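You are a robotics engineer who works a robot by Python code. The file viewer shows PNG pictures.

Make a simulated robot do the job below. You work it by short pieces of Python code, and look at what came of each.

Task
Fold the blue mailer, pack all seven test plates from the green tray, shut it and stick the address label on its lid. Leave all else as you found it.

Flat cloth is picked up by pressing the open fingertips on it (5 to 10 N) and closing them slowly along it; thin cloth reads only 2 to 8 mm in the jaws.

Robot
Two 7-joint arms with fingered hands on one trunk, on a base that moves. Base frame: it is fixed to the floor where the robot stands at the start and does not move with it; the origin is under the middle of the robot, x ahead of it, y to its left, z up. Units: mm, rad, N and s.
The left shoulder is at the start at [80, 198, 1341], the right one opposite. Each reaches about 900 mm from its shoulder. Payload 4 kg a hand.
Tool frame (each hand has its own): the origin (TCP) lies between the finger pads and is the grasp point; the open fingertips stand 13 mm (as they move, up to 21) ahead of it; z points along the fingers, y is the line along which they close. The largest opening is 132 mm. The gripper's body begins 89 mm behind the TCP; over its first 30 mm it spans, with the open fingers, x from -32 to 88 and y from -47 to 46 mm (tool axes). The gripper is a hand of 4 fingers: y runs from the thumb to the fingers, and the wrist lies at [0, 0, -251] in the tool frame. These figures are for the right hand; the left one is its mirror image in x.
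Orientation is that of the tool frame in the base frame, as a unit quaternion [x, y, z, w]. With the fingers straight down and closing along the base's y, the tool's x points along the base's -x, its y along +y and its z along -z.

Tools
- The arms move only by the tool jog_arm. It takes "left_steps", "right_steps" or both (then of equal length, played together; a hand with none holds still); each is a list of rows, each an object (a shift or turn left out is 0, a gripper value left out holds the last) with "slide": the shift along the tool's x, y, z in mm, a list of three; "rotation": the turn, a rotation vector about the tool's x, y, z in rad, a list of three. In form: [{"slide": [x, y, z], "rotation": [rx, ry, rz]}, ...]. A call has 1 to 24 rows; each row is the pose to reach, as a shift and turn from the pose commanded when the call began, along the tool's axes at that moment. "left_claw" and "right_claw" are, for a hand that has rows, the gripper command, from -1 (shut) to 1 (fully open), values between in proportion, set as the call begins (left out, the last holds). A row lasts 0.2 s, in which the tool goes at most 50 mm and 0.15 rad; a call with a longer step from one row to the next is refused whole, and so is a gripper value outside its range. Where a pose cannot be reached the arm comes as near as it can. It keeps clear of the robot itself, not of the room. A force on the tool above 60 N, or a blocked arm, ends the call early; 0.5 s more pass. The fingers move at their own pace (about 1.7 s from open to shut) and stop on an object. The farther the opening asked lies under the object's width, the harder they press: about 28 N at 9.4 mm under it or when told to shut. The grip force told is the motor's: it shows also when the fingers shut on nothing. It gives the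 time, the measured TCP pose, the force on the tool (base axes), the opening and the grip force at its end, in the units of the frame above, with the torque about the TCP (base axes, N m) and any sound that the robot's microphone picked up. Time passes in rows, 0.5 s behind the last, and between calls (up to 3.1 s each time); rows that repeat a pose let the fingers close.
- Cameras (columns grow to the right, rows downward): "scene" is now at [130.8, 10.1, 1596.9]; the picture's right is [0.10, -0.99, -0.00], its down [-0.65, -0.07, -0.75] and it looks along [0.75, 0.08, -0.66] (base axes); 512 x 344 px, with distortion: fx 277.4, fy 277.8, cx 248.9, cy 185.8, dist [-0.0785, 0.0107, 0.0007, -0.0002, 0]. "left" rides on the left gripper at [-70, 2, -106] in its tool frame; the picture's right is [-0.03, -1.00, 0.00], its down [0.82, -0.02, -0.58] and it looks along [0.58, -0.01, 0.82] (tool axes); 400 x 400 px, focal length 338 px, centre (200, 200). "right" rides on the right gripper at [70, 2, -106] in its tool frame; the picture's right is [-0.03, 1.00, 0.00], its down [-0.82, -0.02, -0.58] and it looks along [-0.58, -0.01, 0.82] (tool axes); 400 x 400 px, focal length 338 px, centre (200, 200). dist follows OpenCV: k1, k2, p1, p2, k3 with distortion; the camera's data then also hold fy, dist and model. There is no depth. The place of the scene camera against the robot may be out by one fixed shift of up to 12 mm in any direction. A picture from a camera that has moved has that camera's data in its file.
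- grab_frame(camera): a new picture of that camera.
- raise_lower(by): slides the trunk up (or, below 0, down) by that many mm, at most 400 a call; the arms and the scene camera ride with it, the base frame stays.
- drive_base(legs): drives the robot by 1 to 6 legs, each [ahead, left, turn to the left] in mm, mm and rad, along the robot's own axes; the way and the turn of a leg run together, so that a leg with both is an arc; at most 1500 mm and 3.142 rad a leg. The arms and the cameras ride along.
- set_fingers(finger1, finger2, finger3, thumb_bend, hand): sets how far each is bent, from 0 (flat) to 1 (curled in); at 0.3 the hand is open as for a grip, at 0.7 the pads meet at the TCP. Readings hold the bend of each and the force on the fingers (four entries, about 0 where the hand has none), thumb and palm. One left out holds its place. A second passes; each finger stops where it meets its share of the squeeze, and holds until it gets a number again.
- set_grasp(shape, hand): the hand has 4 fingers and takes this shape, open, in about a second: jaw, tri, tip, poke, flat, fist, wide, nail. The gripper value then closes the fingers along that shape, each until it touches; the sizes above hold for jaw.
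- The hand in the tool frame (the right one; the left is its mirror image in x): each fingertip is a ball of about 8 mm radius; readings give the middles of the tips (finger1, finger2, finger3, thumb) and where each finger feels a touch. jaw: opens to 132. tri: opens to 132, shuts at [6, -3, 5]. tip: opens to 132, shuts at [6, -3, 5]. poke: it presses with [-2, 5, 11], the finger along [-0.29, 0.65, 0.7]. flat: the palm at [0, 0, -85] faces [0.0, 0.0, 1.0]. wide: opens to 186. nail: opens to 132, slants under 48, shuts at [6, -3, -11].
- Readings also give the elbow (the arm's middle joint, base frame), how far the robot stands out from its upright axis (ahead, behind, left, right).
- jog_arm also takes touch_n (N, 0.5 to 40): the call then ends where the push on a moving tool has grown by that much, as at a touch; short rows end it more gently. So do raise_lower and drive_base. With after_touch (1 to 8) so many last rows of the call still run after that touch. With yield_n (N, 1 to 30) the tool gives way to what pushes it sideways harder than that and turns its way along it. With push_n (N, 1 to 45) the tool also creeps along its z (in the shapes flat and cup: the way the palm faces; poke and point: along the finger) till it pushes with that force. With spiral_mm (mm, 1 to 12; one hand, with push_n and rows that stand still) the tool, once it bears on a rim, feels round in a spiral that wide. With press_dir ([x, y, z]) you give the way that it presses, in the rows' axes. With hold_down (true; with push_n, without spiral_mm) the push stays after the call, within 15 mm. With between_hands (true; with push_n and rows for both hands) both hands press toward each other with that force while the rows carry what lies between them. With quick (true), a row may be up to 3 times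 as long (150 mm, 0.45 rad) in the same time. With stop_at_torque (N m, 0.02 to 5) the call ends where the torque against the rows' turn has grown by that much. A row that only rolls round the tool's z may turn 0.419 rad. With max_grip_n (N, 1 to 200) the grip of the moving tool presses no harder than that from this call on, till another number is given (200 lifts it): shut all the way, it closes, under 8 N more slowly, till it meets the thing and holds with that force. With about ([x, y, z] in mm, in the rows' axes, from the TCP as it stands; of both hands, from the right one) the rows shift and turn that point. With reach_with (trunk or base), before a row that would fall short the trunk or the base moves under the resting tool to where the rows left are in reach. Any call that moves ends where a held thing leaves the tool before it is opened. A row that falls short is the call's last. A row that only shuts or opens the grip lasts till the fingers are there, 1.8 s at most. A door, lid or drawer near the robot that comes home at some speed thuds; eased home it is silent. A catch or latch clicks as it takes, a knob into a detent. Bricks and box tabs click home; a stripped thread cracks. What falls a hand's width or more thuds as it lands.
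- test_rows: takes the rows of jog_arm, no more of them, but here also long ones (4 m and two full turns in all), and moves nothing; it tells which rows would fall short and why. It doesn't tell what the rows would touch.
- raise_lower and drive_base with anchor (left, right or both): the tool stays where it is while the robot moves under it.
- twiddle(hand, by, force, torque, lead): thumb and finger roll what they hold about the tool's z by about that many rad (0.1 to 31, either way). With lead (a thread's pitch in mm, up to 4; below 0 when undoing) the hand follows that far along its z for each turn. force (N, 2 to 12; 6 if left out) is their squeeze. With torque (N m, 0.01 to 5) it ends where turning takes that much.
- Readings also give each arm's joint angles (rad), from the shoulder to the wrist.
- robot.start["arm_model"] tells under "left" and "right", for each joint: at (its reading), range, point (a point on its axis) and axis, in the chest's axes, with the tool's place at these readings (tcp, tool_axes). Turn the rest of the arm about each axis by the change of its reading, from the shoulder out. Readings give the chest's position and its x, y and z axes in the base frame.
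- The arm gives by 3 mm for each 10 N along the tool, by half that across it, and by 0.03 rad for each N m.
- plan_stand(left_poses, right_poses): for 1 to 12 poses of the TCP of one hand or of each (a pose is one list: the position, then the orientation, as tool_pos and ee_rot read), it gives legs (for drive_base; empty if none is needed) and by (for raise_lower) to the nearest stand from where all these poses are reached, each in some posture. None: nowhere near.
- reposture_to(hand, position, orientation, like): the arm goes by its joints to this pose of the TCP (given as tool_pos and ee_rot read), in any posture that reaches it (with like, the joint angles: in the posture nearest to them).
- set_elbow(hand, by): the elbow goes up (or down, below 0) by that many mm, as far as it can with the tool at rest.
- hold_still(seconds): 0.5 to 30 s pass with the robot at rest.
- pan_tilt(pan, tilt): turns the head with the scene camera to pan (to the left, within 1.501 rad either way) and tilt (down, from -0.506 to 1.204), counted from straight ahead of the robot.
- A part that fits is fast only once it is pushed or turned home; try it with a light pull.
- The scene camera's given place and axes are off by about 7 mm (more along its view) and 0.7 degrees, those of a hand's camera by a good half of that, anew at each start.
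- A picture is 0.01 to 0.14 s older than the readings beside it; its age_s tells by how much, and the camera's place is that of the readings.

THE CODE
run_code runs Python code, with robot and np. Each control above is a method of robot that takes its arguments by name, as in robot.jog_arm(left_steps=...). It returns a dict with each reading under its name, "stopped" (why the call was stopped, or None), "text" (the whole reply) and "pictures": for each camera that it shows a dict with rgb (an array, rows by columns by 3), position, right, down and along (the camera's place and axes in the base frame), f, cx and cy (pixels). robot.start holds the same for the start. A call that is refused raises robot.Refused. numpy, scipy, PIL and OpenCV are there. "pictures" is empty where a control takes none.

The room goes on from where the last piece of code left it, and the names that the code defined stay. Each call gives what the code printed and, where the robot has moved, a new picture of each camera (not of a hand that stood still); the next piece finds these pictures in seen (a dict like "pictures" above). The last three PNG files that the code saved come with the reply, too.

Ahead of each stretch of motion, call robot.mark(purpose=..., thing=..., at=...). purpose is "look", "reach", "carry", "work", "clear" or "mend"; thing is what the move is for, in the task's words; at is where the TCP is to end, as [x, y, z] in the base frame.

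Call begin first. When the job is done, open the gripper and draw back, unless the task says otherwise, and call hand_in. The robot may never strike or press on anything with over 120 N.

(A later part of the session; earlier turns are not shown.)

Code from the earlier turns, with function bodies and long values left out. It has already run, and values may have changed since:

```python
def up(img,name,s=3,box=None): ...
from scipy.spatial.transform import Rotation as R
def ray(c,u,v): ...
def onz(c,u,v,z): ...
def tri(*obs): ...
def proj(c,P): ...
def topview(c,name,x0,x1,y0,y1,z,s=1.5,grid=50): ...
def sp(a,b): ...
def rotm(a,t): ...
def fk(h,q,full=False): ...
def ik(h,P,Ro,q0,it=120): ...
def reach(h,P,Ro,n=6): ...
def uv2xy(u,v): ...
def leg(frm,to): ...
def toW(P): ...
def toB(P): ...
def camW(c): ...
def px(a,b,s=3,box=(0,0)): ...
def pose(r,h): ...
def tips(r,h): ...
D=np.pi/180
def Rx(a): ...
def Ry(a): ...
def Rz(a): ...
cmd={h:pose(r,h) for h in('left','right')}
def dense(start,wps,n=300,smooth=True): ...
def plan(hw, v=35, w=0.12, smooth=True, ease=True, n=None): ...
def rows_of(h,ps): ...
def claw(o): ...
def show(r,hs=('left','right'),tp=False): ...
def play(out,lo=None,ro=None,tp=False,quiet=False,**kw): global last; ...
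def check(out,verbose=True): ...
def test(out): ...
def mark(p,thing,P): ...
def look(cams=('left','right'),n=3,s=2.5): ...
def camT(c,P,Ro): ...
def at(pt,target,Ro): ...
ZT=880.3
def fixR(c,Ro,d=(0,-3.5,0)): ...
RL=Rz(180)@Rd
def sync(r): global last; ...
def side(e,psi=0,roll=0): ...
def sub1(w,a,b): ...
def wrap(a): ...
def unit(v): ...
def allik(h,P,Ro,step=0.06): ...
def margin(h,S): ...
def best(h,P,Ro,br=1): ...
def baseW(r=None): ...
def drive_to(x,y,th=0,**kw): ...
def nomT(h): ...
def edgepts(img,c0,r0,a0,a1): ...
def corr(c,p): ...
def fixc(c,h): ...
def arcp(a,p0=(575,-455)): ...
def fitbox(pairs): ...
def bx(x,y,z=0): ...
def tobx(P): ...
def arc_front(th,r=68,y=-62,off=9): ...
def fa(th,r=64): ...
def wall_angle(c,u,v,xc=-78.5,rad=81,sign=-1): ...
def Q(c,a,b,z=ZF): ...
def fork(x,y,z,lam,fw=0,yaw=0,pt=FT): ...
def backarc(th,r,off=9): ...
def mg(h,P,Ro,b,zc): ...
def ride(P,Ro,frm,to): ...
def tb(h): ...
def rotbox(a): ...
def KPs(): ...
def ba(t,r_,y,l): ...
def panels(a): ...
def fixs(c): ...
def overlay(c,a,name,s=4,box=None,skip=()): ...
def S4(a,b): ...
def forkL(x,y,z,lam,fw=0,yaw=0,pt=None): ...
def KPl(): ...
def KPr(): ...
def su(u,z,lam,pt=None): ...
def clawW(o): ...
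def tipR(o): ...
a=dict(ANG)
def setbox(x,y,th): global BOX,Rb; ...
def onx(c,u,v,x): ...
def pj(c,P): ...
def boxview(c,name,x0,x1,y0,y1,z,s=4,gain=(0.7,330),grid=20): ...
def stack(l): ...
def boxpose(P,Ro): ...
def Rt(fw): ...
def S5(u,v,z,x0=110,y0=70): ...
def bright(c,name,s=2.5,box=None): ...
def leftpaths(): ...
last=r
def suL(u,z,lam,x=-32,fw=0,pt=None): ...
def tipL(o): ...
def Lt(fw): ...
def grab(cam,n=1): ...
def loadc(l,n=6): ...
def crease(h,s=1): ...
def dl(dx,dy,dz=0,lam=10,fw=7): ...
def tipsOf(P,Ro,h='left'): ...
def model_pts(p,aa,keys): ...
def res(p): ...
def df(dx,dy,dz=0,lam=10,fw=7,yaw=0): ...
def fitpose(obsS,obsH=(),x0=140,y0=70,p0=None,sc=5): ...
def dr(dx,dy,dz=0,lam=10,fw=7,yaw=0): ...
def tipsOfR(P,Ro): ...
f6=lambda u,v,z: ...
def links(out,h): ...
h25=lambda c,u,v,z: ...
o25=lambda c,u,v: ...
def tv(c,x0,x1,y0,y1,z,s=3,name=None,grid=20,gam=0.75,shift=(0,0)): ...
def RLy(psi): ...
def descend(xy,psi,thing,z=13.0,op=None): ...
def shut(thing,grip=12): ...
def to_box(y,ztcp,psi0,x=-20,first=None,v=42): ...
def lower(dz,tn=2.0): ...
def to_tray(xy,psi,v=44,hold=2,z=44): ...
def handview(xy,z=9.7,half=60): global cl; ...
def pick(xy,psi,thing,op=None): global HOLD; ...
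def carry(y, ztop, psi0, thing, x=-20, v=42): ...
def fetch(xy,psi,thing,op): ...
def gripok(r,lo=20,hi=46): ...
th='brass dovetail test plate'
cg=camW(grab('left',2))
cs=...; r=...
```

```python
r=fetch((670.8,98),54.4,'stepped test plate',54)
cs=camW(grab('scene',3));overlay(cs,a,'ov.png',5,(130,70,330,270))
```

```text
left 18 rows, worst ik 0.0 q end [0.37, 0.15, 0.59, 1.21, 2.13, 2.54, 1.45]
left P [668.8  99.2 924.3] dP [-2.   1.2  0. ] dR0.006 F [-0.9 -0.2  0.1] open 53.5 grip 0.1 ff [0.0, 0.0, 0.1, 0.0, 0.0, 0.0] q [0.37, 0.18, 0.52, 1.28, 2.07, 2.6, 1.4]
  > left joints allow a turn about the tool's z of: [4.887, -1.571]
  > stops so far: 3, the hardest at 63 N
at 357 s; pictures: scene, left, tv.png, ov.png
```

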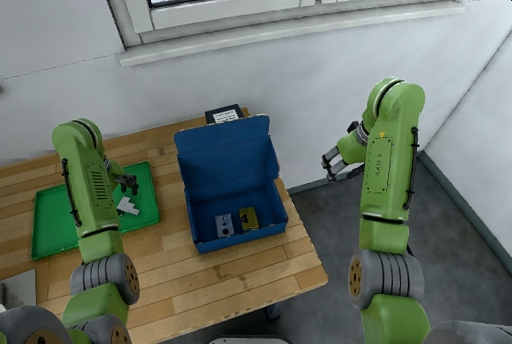

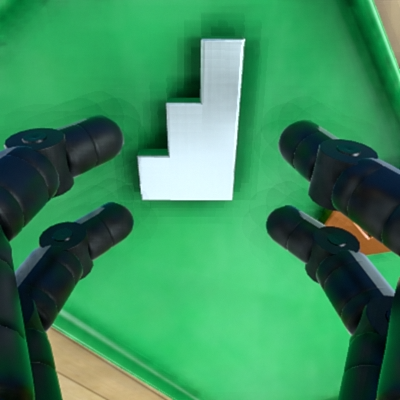

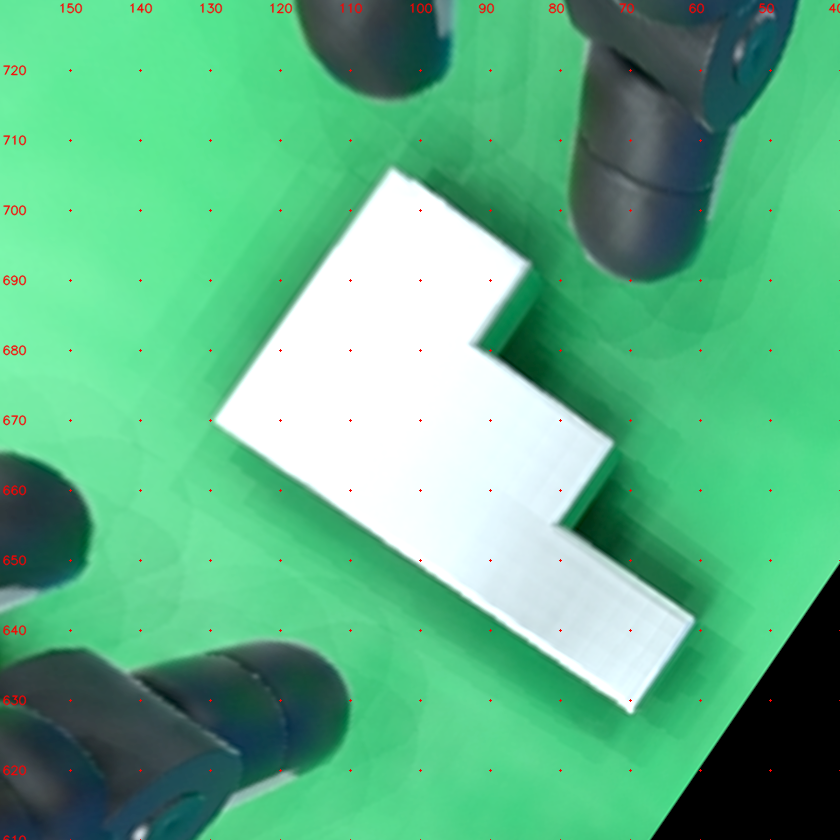

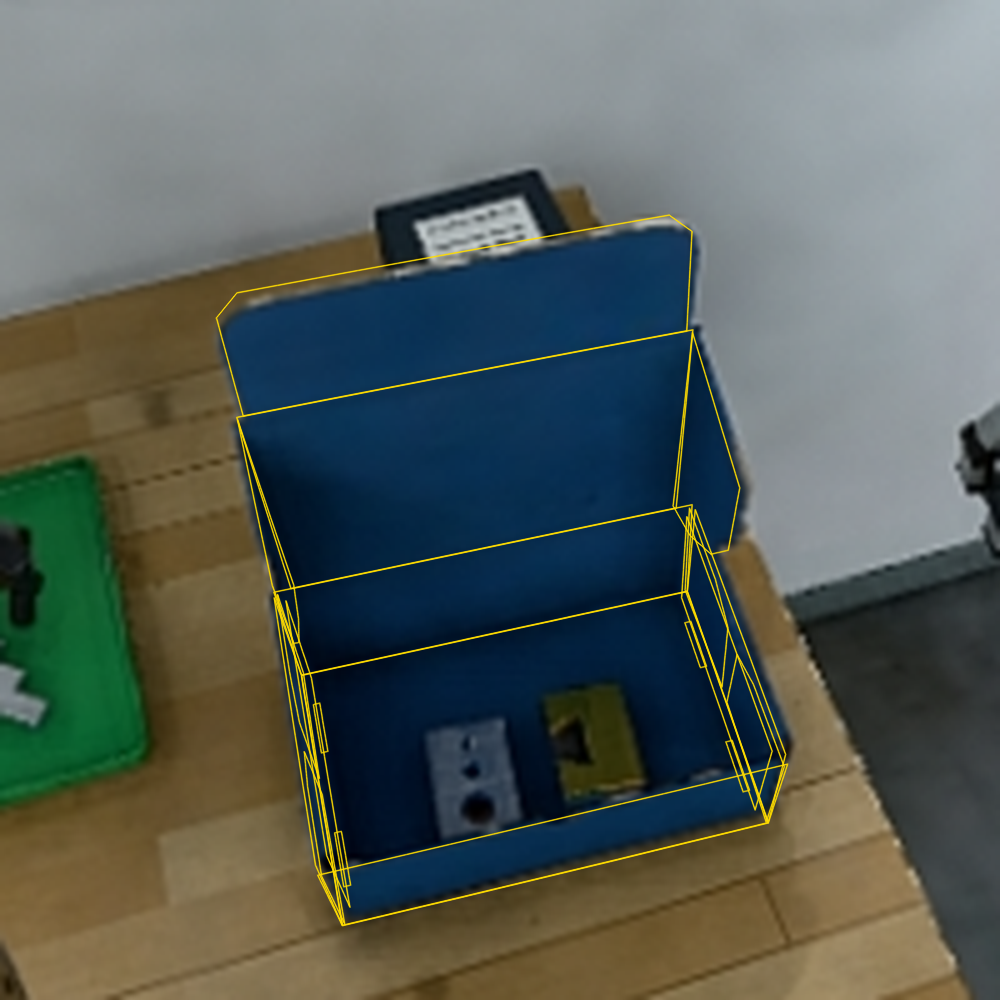

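```python
th='stepped test plate'
r=descend((673,96.2),55,th)
mark('work',th,cmd['left'][0])
r=play({'left':[cmd['left']]*5},lo=0,max_grip_n=12,push_n=2.5)
HOLD=pose(r,'left')[0][2]-ZT-3.7;print(HOLD,r['left_fingertips'],r['left_bend'])
cg=camW(grab('left',2));bright(cg,'grip_.png',2.5)
```

```text
STOPPED: stopped in row 8 (left hand): the force on the tool changed by as much as was asked; the commanded pose now lies on the row's line, as far along as the tool got
left P [673.7  96.5 898.1] dP [0. 0. 0.] dR0.000 F [0.1 0.4 0.5] open 53.5 grip 0.1 ff [0.2, 0.5, 0.0, 0.0, 0.1, 0.0] q [0.37, 0.22, 0.4, 1.29, 2.18, 2.47, 1.52]
  > left_touch: [-, [19.5, 35.2, 13.3], -, -]
  > left joints allow a turn about the tool's z of: [4.712, -1.571]
  > stops so far: 3, the hardest at 63 N
  > stopped in row 8 (left hand): the force on the tool changed by as much as was asked; the commanded pose now lies on the row's line, as far along as the tool got
tips [[692.7, 61.6, 12.7], [712.9, 90.7, 12.7], [655.2, 131.4, 12.9], [635.1, 102.0, 13.5]]
left P [673.   96.4 901.1] dP [0. 0. 0.] dR0.000 F [0.3 0.1 9.7] open 31.2 grip 9.5 ff [5.4, 6.4, 6.4, 0.0, 9.4, 0.1] q [0.37, 0.22, 0.41, 1.29, 2.17, 2.47, 1.52]
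  > left_touch: [[-20.3, 9.2, 10.2], [16.8, 22.1, 11.0], [20.8, -21.3, 11.4], [-19.3, -19.4, 10.7]]
  > left joints allow a turn about the tool's z of: [4.712, -1.571]
  > stops so far: 3, the hardest at 63 N
17.10000000000007 [[-18.3, 11.7, 3.4], [18.2, 23.5, 2.9], [18.6, -23.0, 3.4], [-18.4, -19.0, 3.0]] [0.69, 0.61, 0.62, 0.61]
at 361 s; pictures: scene, left, grip_.png
```

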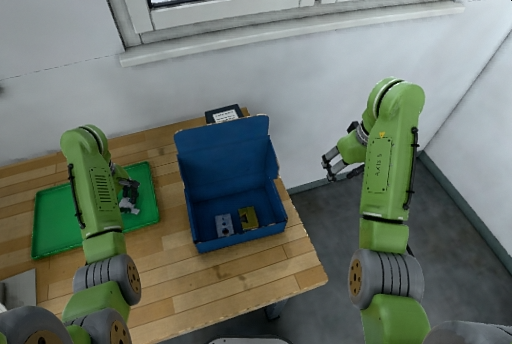

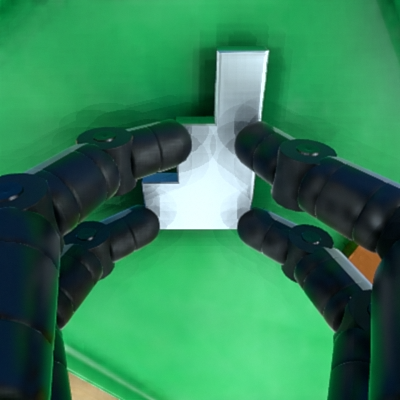

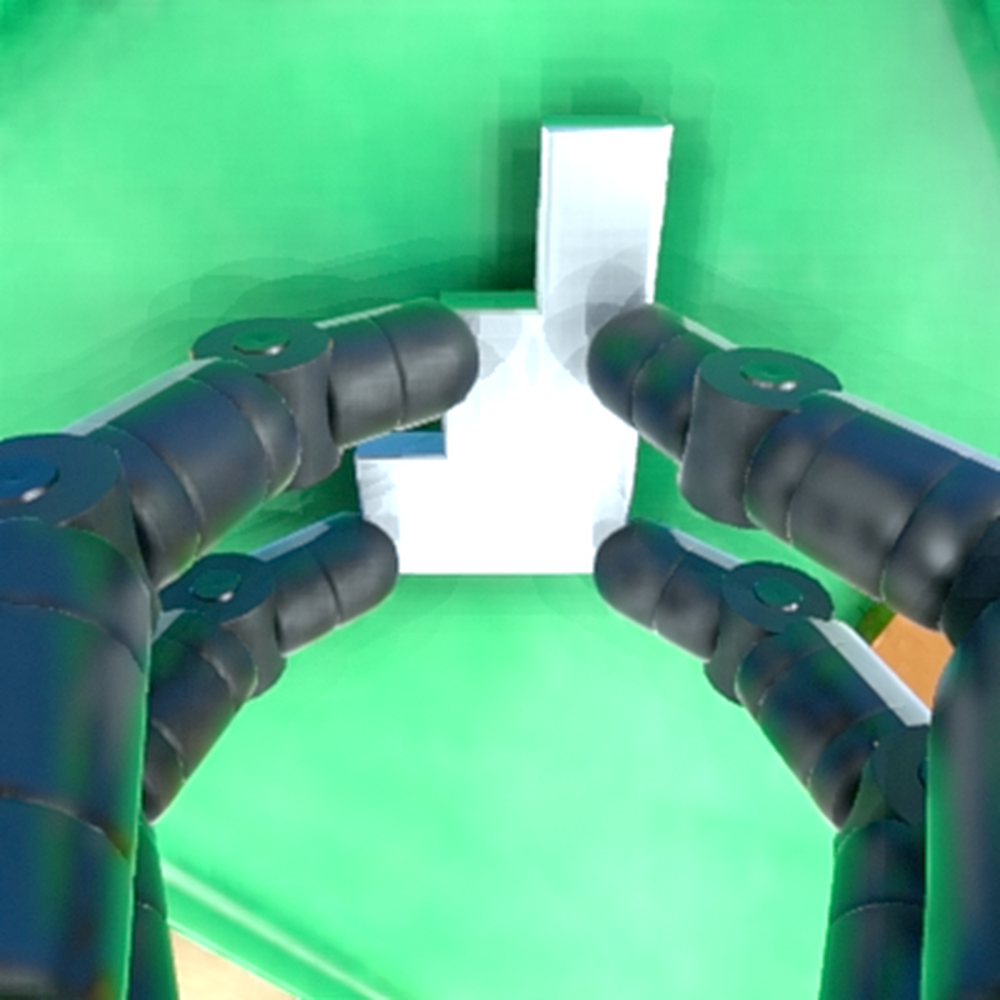

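```python
mark('carry',th,bx(-11,32,38))
cm=cmd['left']
r=play({'left':[(cm[0]+[0,0,d],cm[1]) for d in(6,14,24,30)]})
print(r['left_fingertips'],r['left_bend'])
cl=camW(grab('left',2));bright(cl,'left_.png',2.5)
```

```text
left P [672.1  96.  927.5] dP [-0.9 -0.4 -3.6] dR0.006 F [-0.6  0.5 -1.1] open 28.3 grip 11.2 ff [7.1, 6.9, 7.4, 0.0, 7.7, 0.1] q [0.37, 0.19, 0.51, 1.27, 2.07, 2.61, 1.4]
  > left_touch: [[-21.3, 8.6, 12.6], [17.7, 21.2, 12.1], [22.4, -22.5, 12.5], [-19.2, -20.9, 11.4]]
  > left joints allow a turn about the tool's z of: [4.712, -1.745]
  > stops so far: 3, the hardest at 63 N
[[-18.3, 11.7, 3.4], [18.2, 23.3, 4.4], [18.4, -23.0, 3.6], [-18.0, -18.9, 4.1]] [0.69, 0.61, 0.61, 0.62]
at 363 s; pictures: scene, left, left_.png
```

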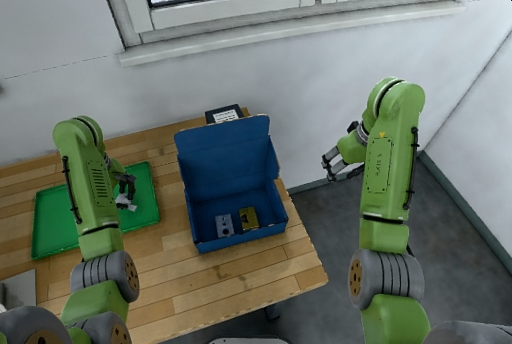

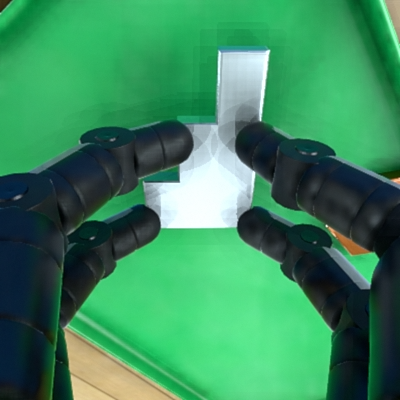

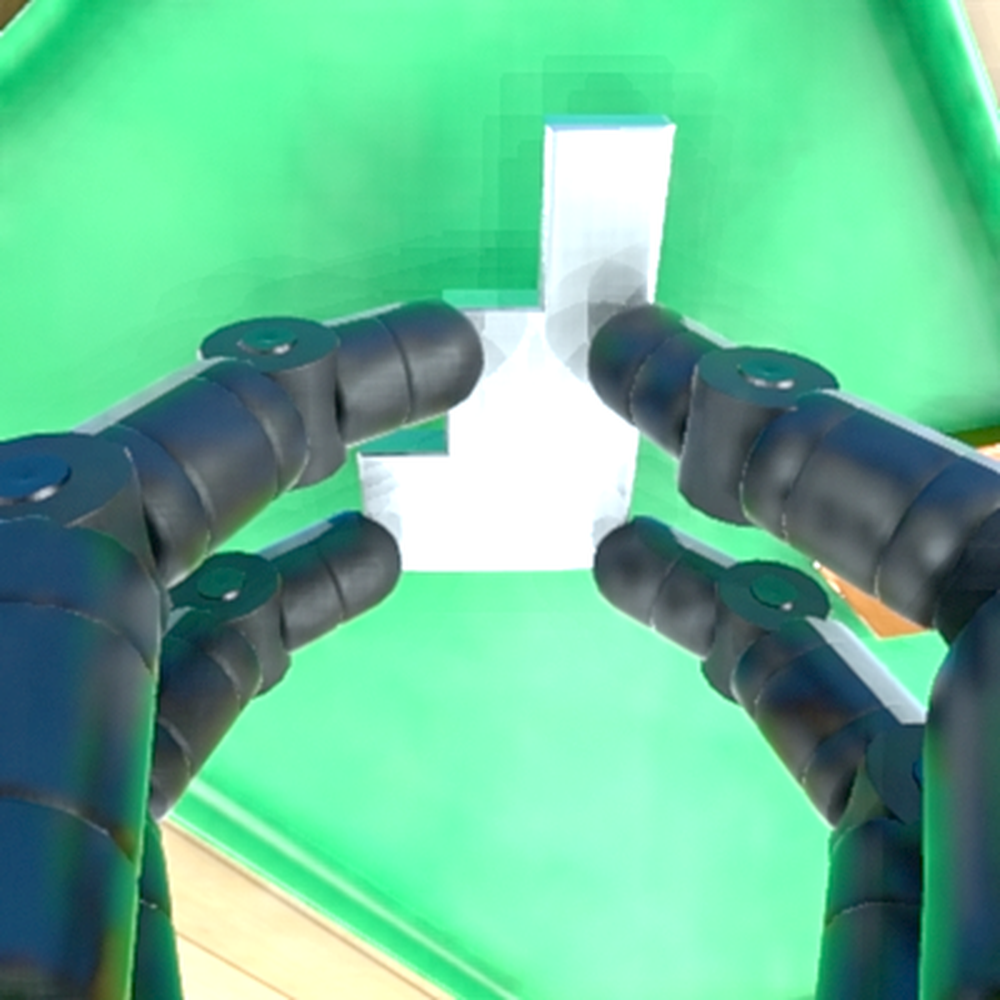

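```python
HOLD=18.5
out=to_box(33,19+HOLD+13,55,x=-11);res_=check(out);t=test(out)
print([tobx(p[0]).round(0).tolist() for p in out['left']])
assert res_['left']<2 and 'every row' in t['text']
mark('carry',th,bx(-11,33,38))
r=play(out)
if not r['stopped']: r=lower(20,2.5)
cl=camW(grab('left',2));bright(cl,'left_.png',2)
```

```text
left 14 rows, worst ik 0.1 q end [-0.33, -0.15, 0.83, 1.32, 2.03, 2.66, 1.04]
every row is in reach
left fingertips at the last pose, as now bent (base frame): [[640.0, 138.0, 925.0], [635.0, 101.0, 924.0], [680.0, 109.0, 924.0], [670.0, 144.0, 924.0]]
[[104.0, 298.0, 59.0], [87.0, 286.0, 73.0], [73.0, 276.0, 85.0], [61.0, 269.0, 96.0], [48.0, 261.0, 106.0], [34.0, 250.0, 113.0], [15.0, 233.0, 118.0], [-15.0, 199.0, 121.0], [-33.0, 161.0, 122.0], [-34.0, 120.0, 122.0], [-34.0, 77.0, 121.0], [-25.0, 45.0, 109.0], [-12.0, 34.0, 72.0], [-11.0, 33.0, 51.0]]
left P [ 532.  -167.6  926.8] dP [ 0.4 -1.2 -4. ] dR0.008 F [ 0.   0.6 -0.5] open 28.1 grip 12.1 ff [6.3, 6.8, 6.8, 0.0, 6.5, 0.1] q [-0.32, -0.12, 0.76, 1.37, 2.0, 2.69, 1.01]
  > left_touch: [[-21.9, 8.3, 12.0], [19.2, 21.6, 13.1], [21.8, -21.3, 13.4], [-21.0, -20.7, 12.8]]
  > left joints allow a turn about the tool's z of: [4.363, -2.094]
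  > stops so far: 3, the hardest at 63 N
STOPPED: stopped in row 4 (left hand): the force on the tool changed by as much as was asked; the commanded pose now lies on the row's line, as far along as the tool got
left P [ 532.9 -168.7  918.7] dP [0. 0. 0.] dR0.000 F [-0.4 -0.7  0.6] open 28.1 grip 11.4 ff [6.2, 7.0, 7.5, 0.1, 6.6, 0.0] q [-0.32, -0.1, 0.71, 1.39, 2.04, 2.65, 1.05]
  > left_touch: [[-21.8, 8.6, 11.7], [19.4, 22.9, 12.6], [21.3, -20.9, 11.8], [-20.6, -20.2, 12.8]]
  > left joints allow a turn about the tool's z of: [4.363, -2.094]
  > stops so far: 3, the hardest at 63 N
  > stopped in row 4 (left hand): the force on the tool changed by as much as was asked; the commanded pose now lies on the row's line, as far along as the tool got
TCP box [-9.6 30.8 38.4] [-0.8, 0.2, 0.6]
at 368 s; pictures: scene, left, left_.png
```

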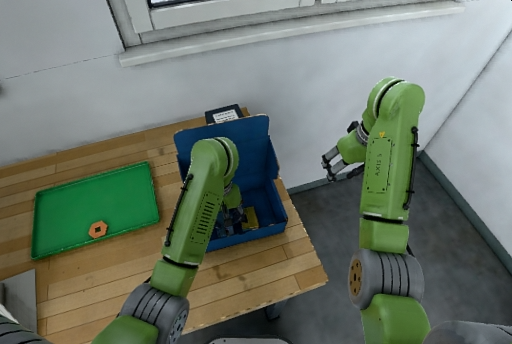

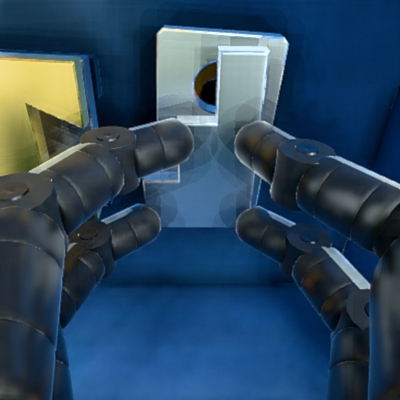

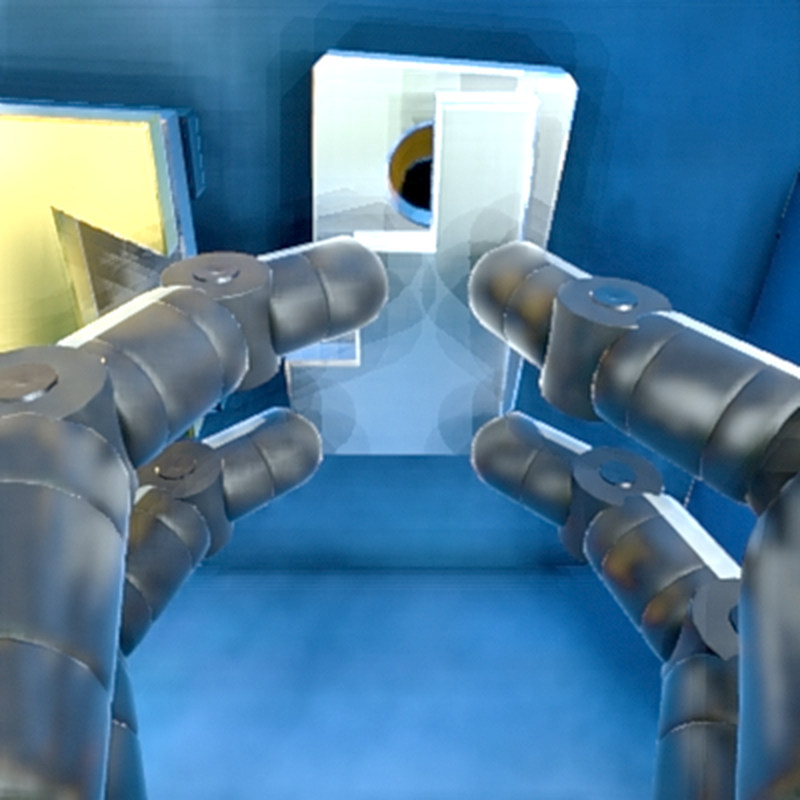

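```python
r=fetch((615,184),6,'copper hexagon test plate',50)
cs=camW(grab('scene',3));overlay(cs,a,'ov.png',5,(130,70,330,270))
```

```text
left 14 rows, worst ik 0.0 q end [0.59, -0.17, 1.0, 1.08, 2.2, 2.45, 0.46]
left P [614.4 186.1 922.4] dP [-0.6  2.1 -1.9] dR0.005 F [-0.6  0.4 -0.5] open 50.0 grip 0.0 ff [0.0, 0.0, 0.0, 0.0, 0.0, 0.0] q [0.59, -0.13, 0.9, 1.16, 2.15, 2.51, 0.41]
  > left joints allow a turn about the tool's z of: [3.665, -2.793]
  > stops so far: 3, the hardest at 63 N
at 372 s; pictures: scene, left, tv.png, ov.png
```

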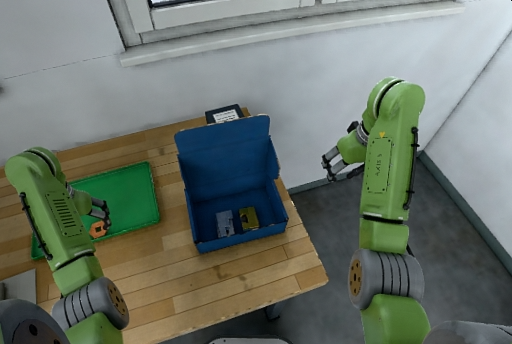

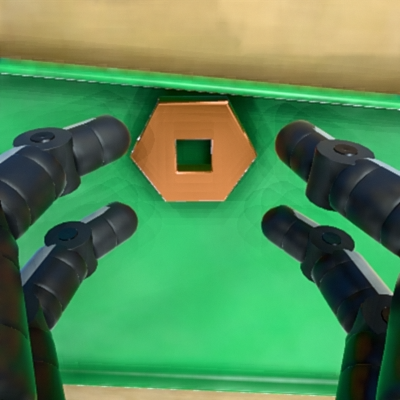

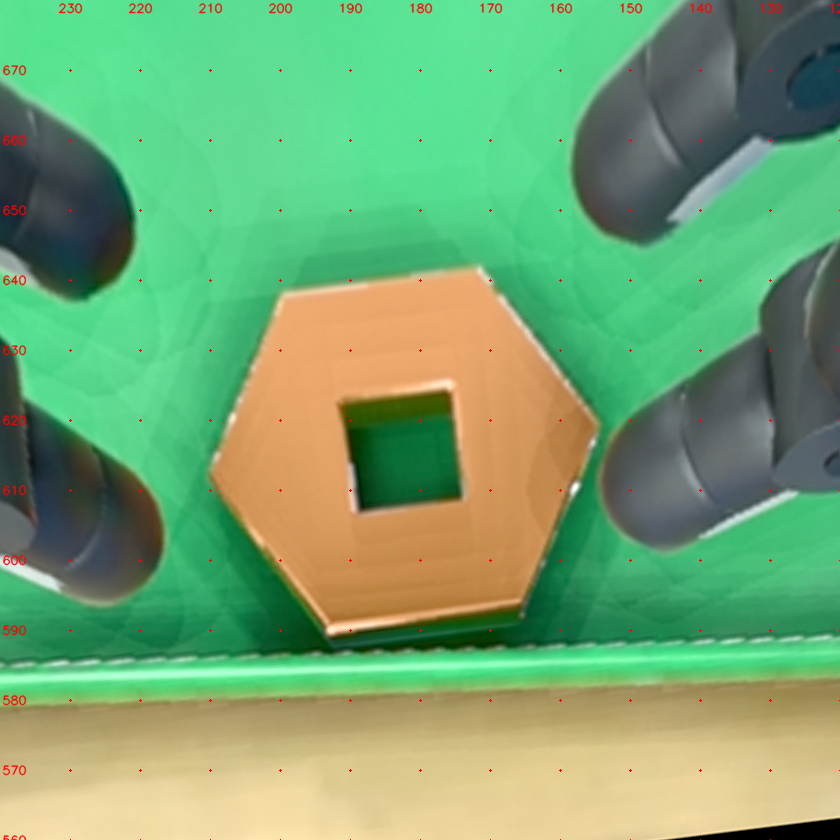

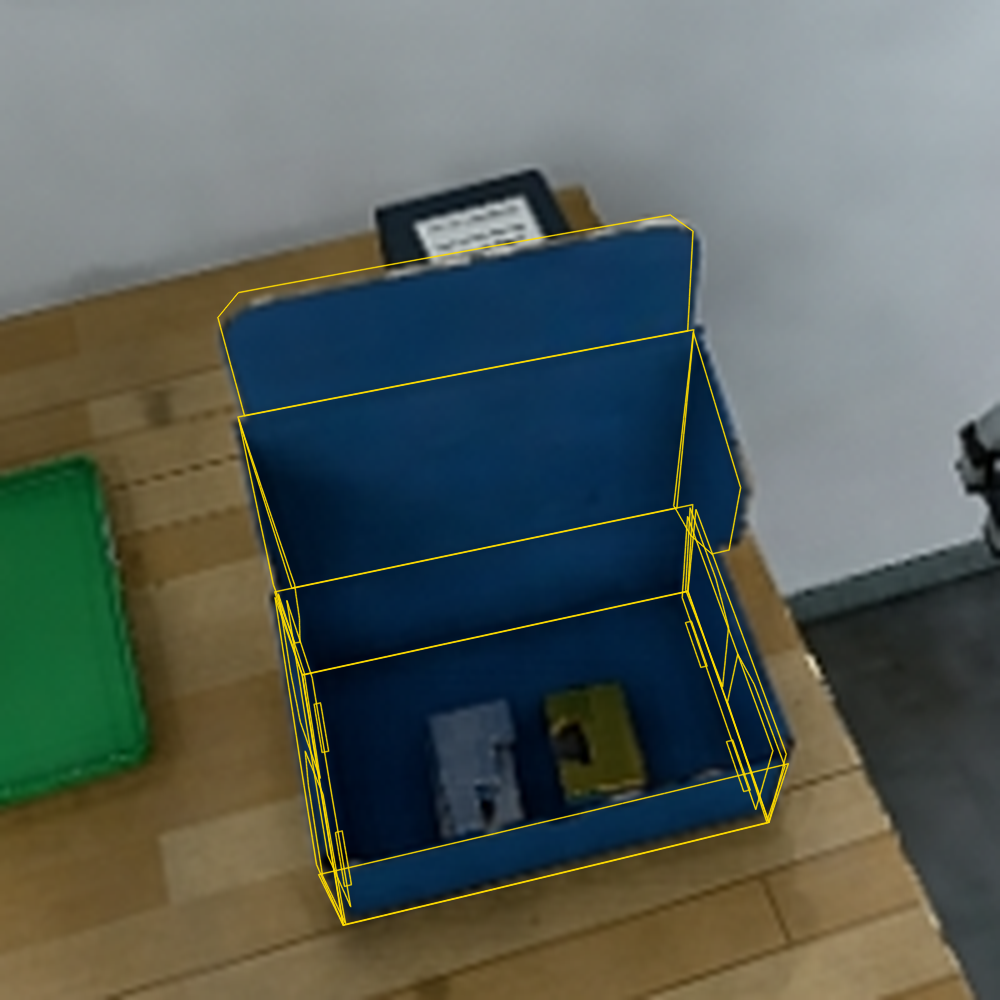

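```python
th='copper hexagon test plate'
r=pick((616.7,182.3),4.5,th,op=47)
cg=camW(grab('left',2));bright(cg,'grip_.png',2)
if r and gripok(r,15,46):
    mark('carry',th,bx(-17,-35,45))
    cm=cmd['left']
    r=play({'left':[(cm[0]+[0.08*d,0,d],cm[1]) for d in(6,14,24,30)]})
    print(r['left_fingertips'],r['left_bend'])
    cl=camW(grab('left',2));bright(cl,'left_.png',2)
```

```text
STOPPED: stopped in row 7 (left hand): the force on the tool changed by as much as was asked; the commanded pose now lies on the row's line, as far along as the tool got
left P [618.8 182.2 898.5] dP [0. 0. 0.] dR0.000 F [ 0.4 -0.2  0.4] open 46.9 grip 0.0 ff [0.1, 0.1, 0.1, 0.1, 0.1, 0.0] q [0.58, -0.1, 0.8, 1.18, 2.23, 2.41, 0.47]
  > left joints allow a turn about the tool's z of: [3.665, -2.618]
  > stops so far: 3, the hardest at 63 N
  > stopped in row 7 (left hand): the force on the tool changed by as much as was asked; the commanded pose now lies on the row's line, as far along as the tool got
tips [[603.7, 149.3, 13.5], [638.7, 152.8, 14.0], [634.1, 215.9, 13.0], [598.9, 211.7, 12.5]]
left P [618.7 181.5 901.7] dP [0. 0. 0.] dR0.000 F [0.8 0.1 3.4] open 31.4 grip 11.6 ff [9.2, 7.4, 9.5, 0.0, 8.3, 0.0] q [0.58, -0.1, 0.8, 1.18, 2.22, 2.42, 0.46]
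  > left_touch: [[-15.4, 19.3, 11.5], [14.3, 16.1, 12.0], [15.6, -18.9, 11.9], [-16.3, -22.3, 11.1]]
  > left joints allow a turn about the tool's z of: [3.665, -2.618]
  > stops so far: 3, the hardest at 63 N
tips [[602.2, 159.4, 17.0], [637.9, 165.4, 17.7], [635.1, 204.1, 16.9], [598.7, 201.7, 17.9]]
plate bottom below TCP 17.7
left P [619.7 180.9 931. ] dP [-1.4 -0.5 -0.7] dR0.003 F [ 0.1 -0.9 -1.5] open 30.2 grip 11.5 ff [9.7, 8.3, 10.4, 0.0, 5.8, 0.0] q [0.58, -0.12, 0.91, 1.16, 2.14, 2.53, 0.38]
  > left_touch: [[-13.9, 18.6, 13.5], [14.0, 14.3, 11.7], [14.5, -19.7, 12.3], [-15.7, -23.9, 12.9]]
  > left joints allow a turn about the tool's z of: [3.665, -2.793]
  > stops so far: 3, the hardest at 63 N
[[-18.0, 20.0, 4.6], [18.0, 17.3, 3.5], [18.4, -22.3, 4.9], [-19.4, -21.1, 4.1]] [0.63, 0.65, 0.62, 0.6]
at 378 s; pictures: scene, left, grip_.png, left_.png
```

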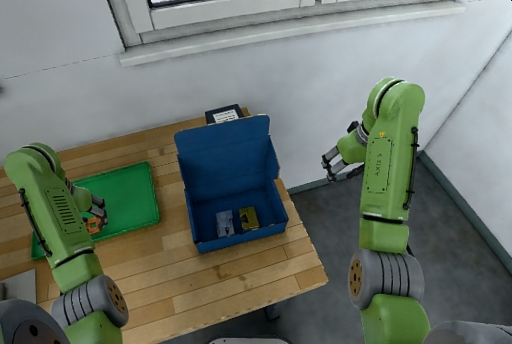

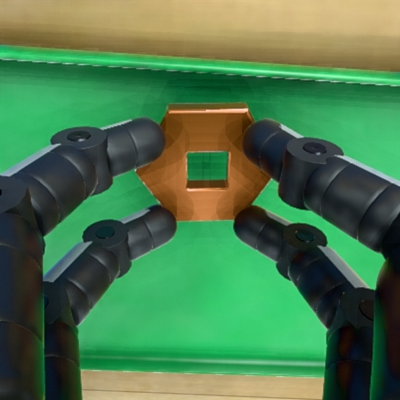

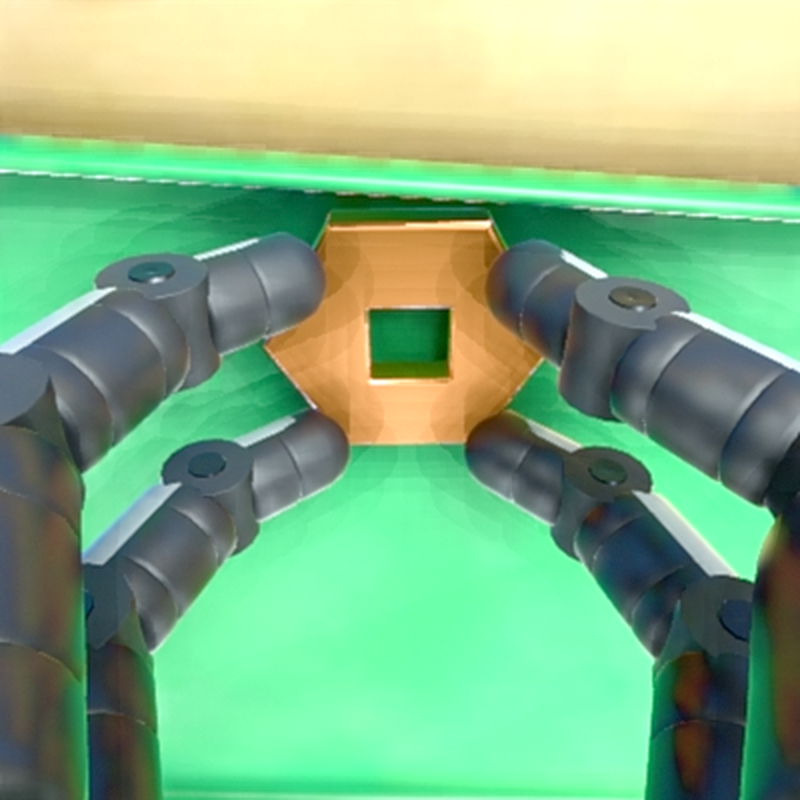

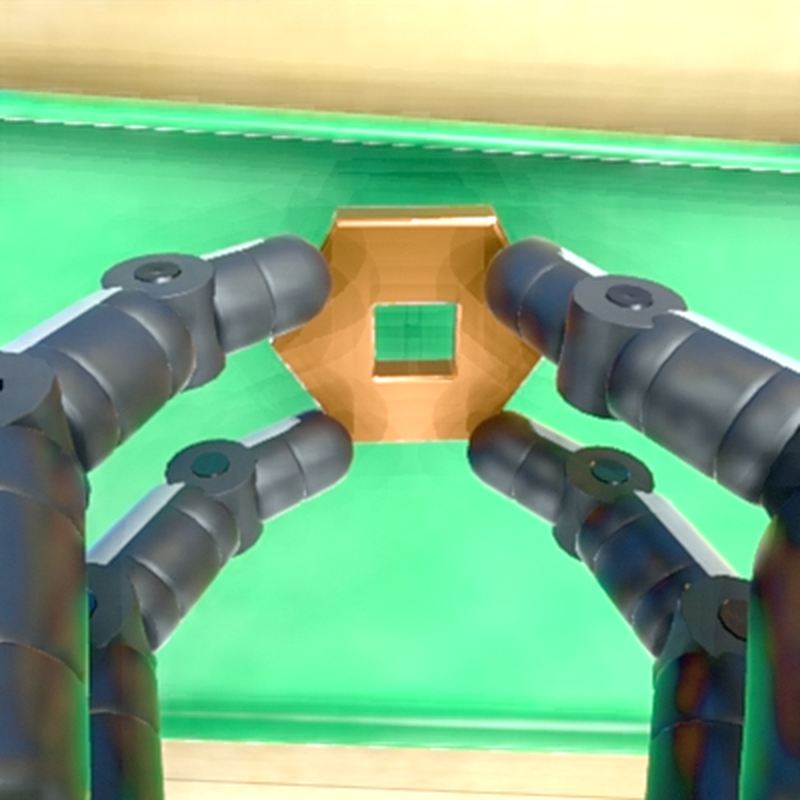

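```python
HOLD=18.5
out=to_box(-37,25.5+HOLD+11,4.5,x=-14);res_=check(out);t=test(out)
print([tobx(p[0]).round(0).tolist() for p in out['left']])
assert res_['left']<2 and 'every row' in t['text']
mark('carry',th,bx(-14,-37,44))
r=play(out)
if not r['stopped']: r=lower(20,2.5)
cl=camW(grab('left',2));bright(cl,'left_.png',2)
cs=camW(grab('scene',4));tv(cs,560,850,-20,400,14,2.5,'tv.png');cs_tray2=cs
```

```text
left 13 rows, worst ik 0.1 q end [-0.46, 0.03, 0.73, 1.23, 2.06, 2.62, 1.2]
every row is in reach
left fingertips at the last pose, as now bent (base frame): [[562.0, 130.0, 929.0], [571.0, 95.0, 930.0], [610.0, 101.0, 929.0], [603.0, 138.0, 930.0]]
[[52.0, 369.0, 62.0], [43.0, 333.0, 83.0], [35.0, 297.0, 104.0], [24.0, 261.0, 116.0], [2.0, 225.0, 119.0], [-23.0, 189.0, 121.0], [-33.0, 152.0, 122.0], [-35.0, 111.0, 122.0], [-34.0, 68.0, 121.0], [-32.0, 27.0, 119.0], [-23.0, -19.0, 104.0], [-16.0, -36.0, 78.0], [-14.0, -37.0, 55.0]]
STOPPED: stopped in row 7 (left hand): the held thing left the tool; the commanded pose is now the measured one
left P [564.4  34.5 997.1] dP [0. 0. 0.] dR0.000 F [ 0.   0.1 -1.7] open 27.6 grip 11.6 ff [8.5, 5.1, 12.5, 0.0, 0.0, 0.0] q [0.2, -0.52, 1.32, 1.31, 1.84, 2.86, 0.35]
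  > left_touch: [[-14.1, 14.9, 12.0], [13.7, 9.8, 10.9], [14.9, -23.6, 14.4], -]
  > left joints allow a turn about the tool's z of: [1.571, -2.618]
  > stops so far: 3, the hardest at 63 N
  > stopped in row 7 (left hand): the held thing left the tool; the commanded pose is now the measured one
at 380 s; pictures: scene, left, left_.png, tv.png
```

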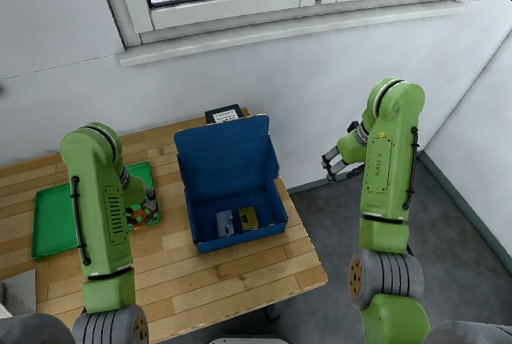

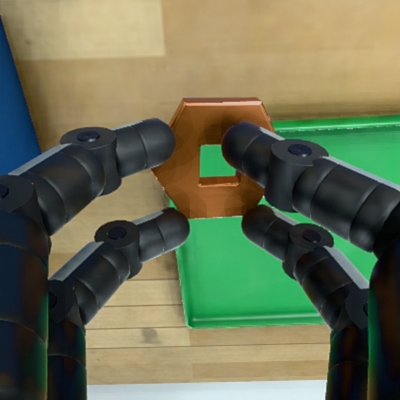

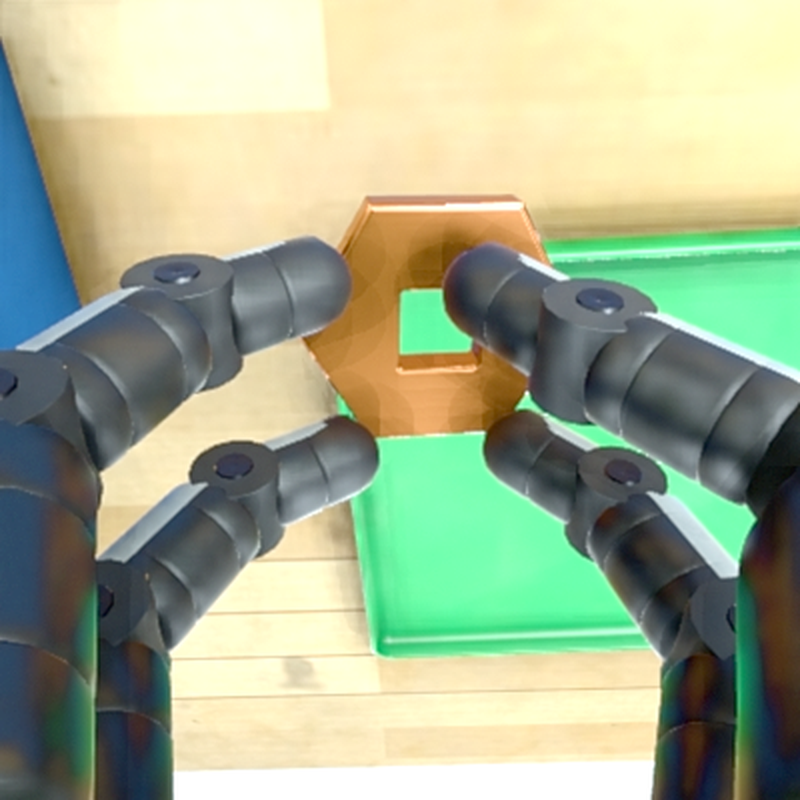

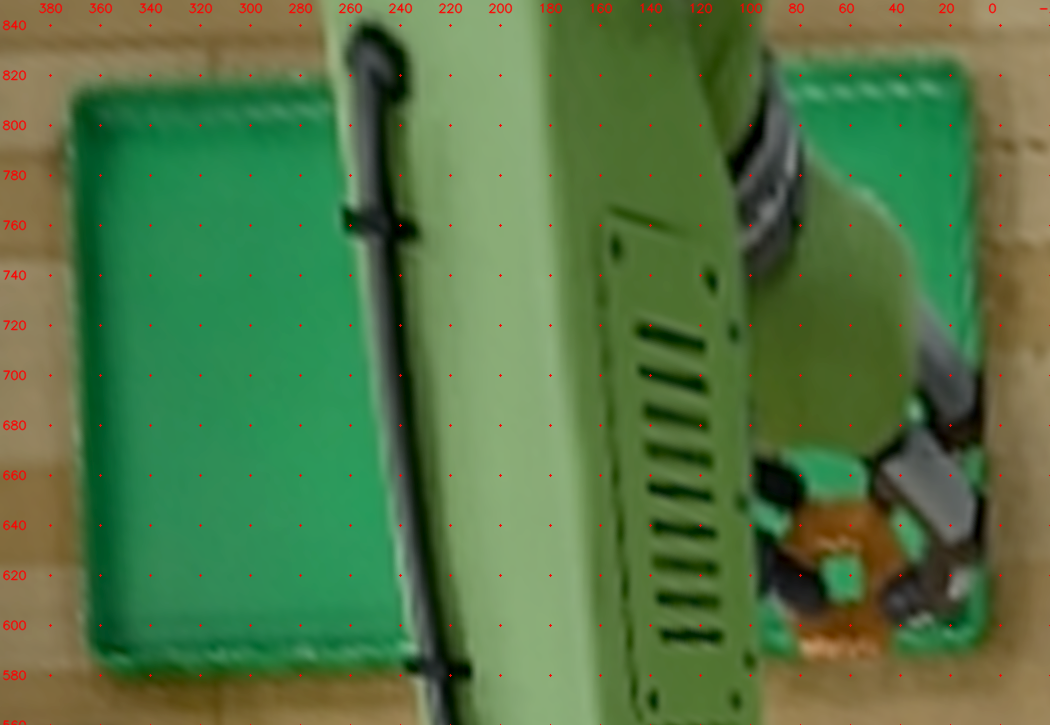

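```python
Pm,Rm=pose(last,'left');print(R.from_matrix(Rm@RL.T).as_euler('ZYX',degrees=True))
Pd=np.array([545,36,ZT+31.])
mark('mend',th,Pd-[0,0,12])
out=plan({'left':[(Pd,RLy(-3))]},n=4);check(out)
r=play(out)
if not r['stopped']: r=lower(20,2.5)
handview((545,36),z=7)
bright(cl,'left_.png',2)
```

```text
[-2.3 -2.6  0.2]
left 4 rows, worst ik 0.0 q end [0.21, -0.4, 0.86, 1.52, 2.06, 2.62, 0.55]
left P [542.3  34.3 912. ] dP [-2.7 -1.7  0.7] dR0.005 F [-0.2 -0.4 -1.1] open 27.6 grip 12.3 ff [8.1, 4.8, 11.9, 0.1, 0.1, 0.0] q [0.21, -0.52, 1.08, 1.37, 2.18, 2.48, 0.66]
  > left_touch: [[-13.6, 14.6, 12.0], [14.3, 8.9, 10.1], [14.0, -25.1, 13.6], -]
  > left joints allow a turn about the tool's z of: [1.92, -2.618]
  > stops so far: 3, the hardest at 63 N
STOPPED: stopped in row 4 (left hand): the force on the tool changed by as much as was asked; the commanded pose now lies on the row's line, as far along as the tool got
left P [544.3  35.1 898.8] dP [0. 0. 0.] dR0.000 F [0.4 1.  3.5] open 13.1 grip 11.6 ff [0.0, 0.1, 0.1, 0.0, 0.0, 0.0] q [0.21, -0.5, 1.02, 1.38, 2.21, 2.43, 0.7]
  > left joints allow a turn about the tool's z of: [2.443, -2.618]
  > stops so far: 3, the hardest at 63 N
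  > stopped in row 4 (left hand): the force on the tool changed by as much as was asked; the commanded pose now lies on the row's line, as far along as the tool got
TCP box [-11.  234.9  18.5] [1.1, -0.1, 3.5]
at 383 s; pictures: scene, left, tv.png, left_.png
```

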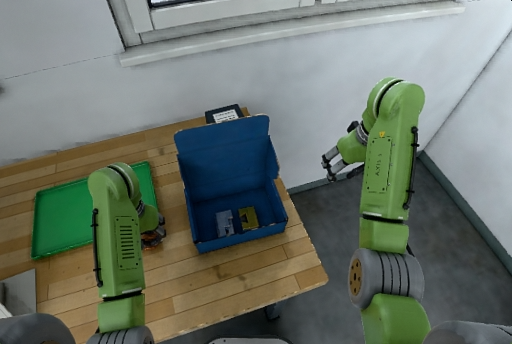

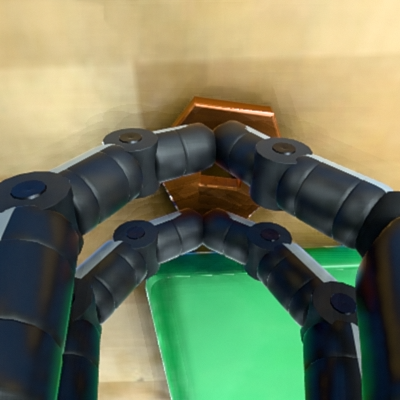

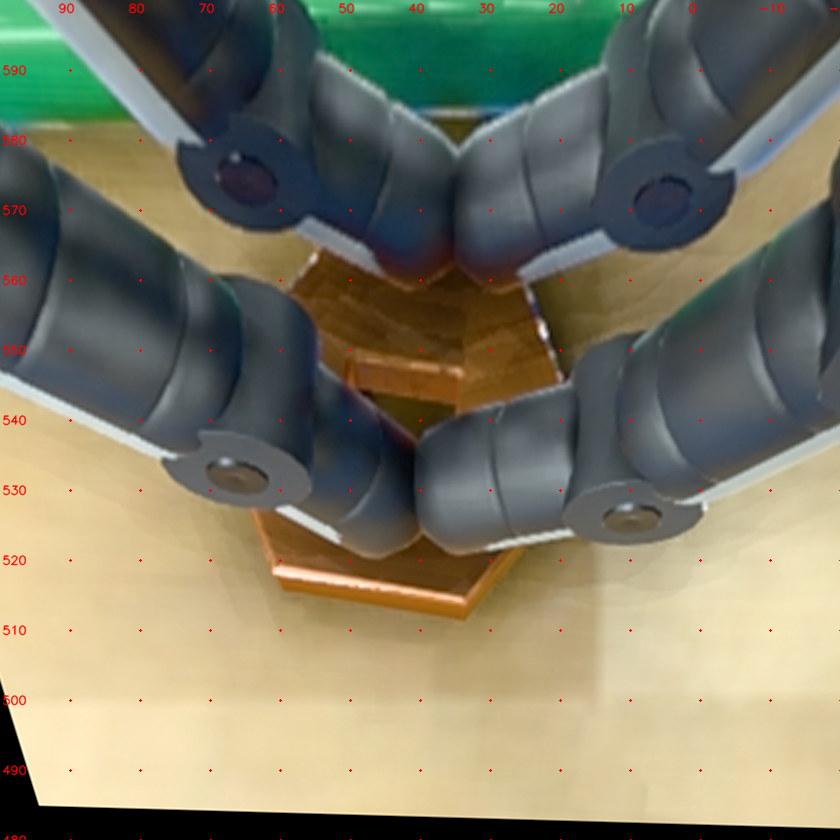

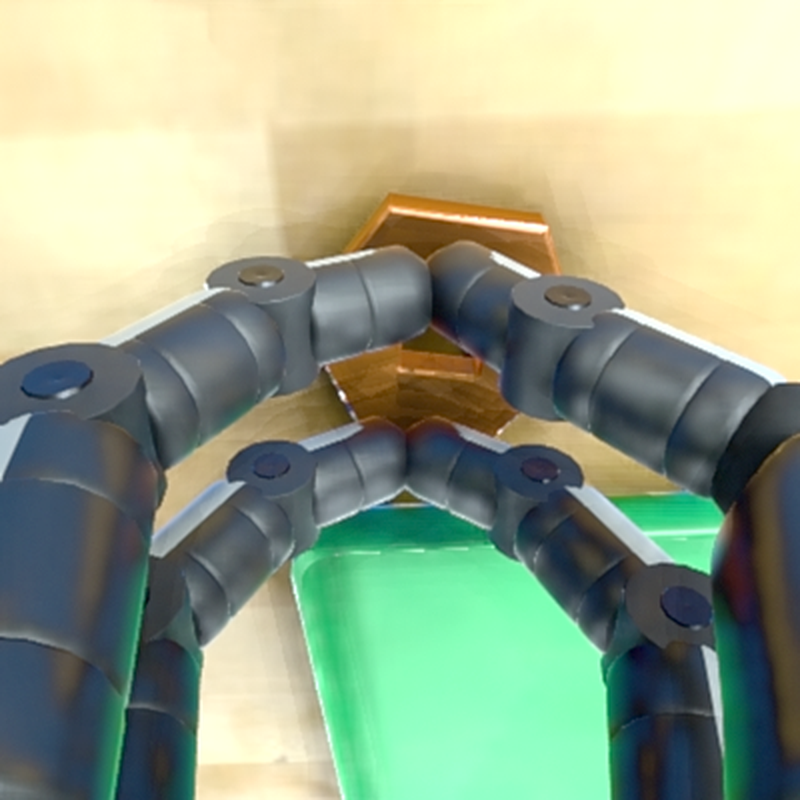

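```python
hc=np.array([541,42.]);psi=21.4;ux=np.array([np.cos(psi*D),np.sin(psi*D)])
T=np.r_[hc-20*ux,ZT+34]
P0=cmd['left'][0]
out=plan({'left':[(P0+[0,0,11],RLy(-1)),(T,RLy(psi))]},v=10,w=0.1);check(out)
mark('mend',th,T-[0,0,18])
r=play(out,lo=clawW(58))
handview((540,40),z=7)
```

```text
left 7 rows, worst ik 0.2 q end [0.19, -0.56, 1.02, 1.5, 2.12, 2.55, 1.05]
left P [520.3  35.2 914.3] dP [-2.1  0.5  0. ] dR0.004 F [-1.   0.   0.3] open 57.8 grip 0.1 ff [0.1, 0.0, 0.0, 0.0, 0.1, 0.0] q [0.2, -0.56, 1.01, 1.5, 2.11, 2.56, 1.03]
  > left joints allow a turn about the tool's z of: [1.222, -2.094]
  > stops so far: 3, the hardest at 63 N
at 385 s; pictures: scene, left, tv.png
```

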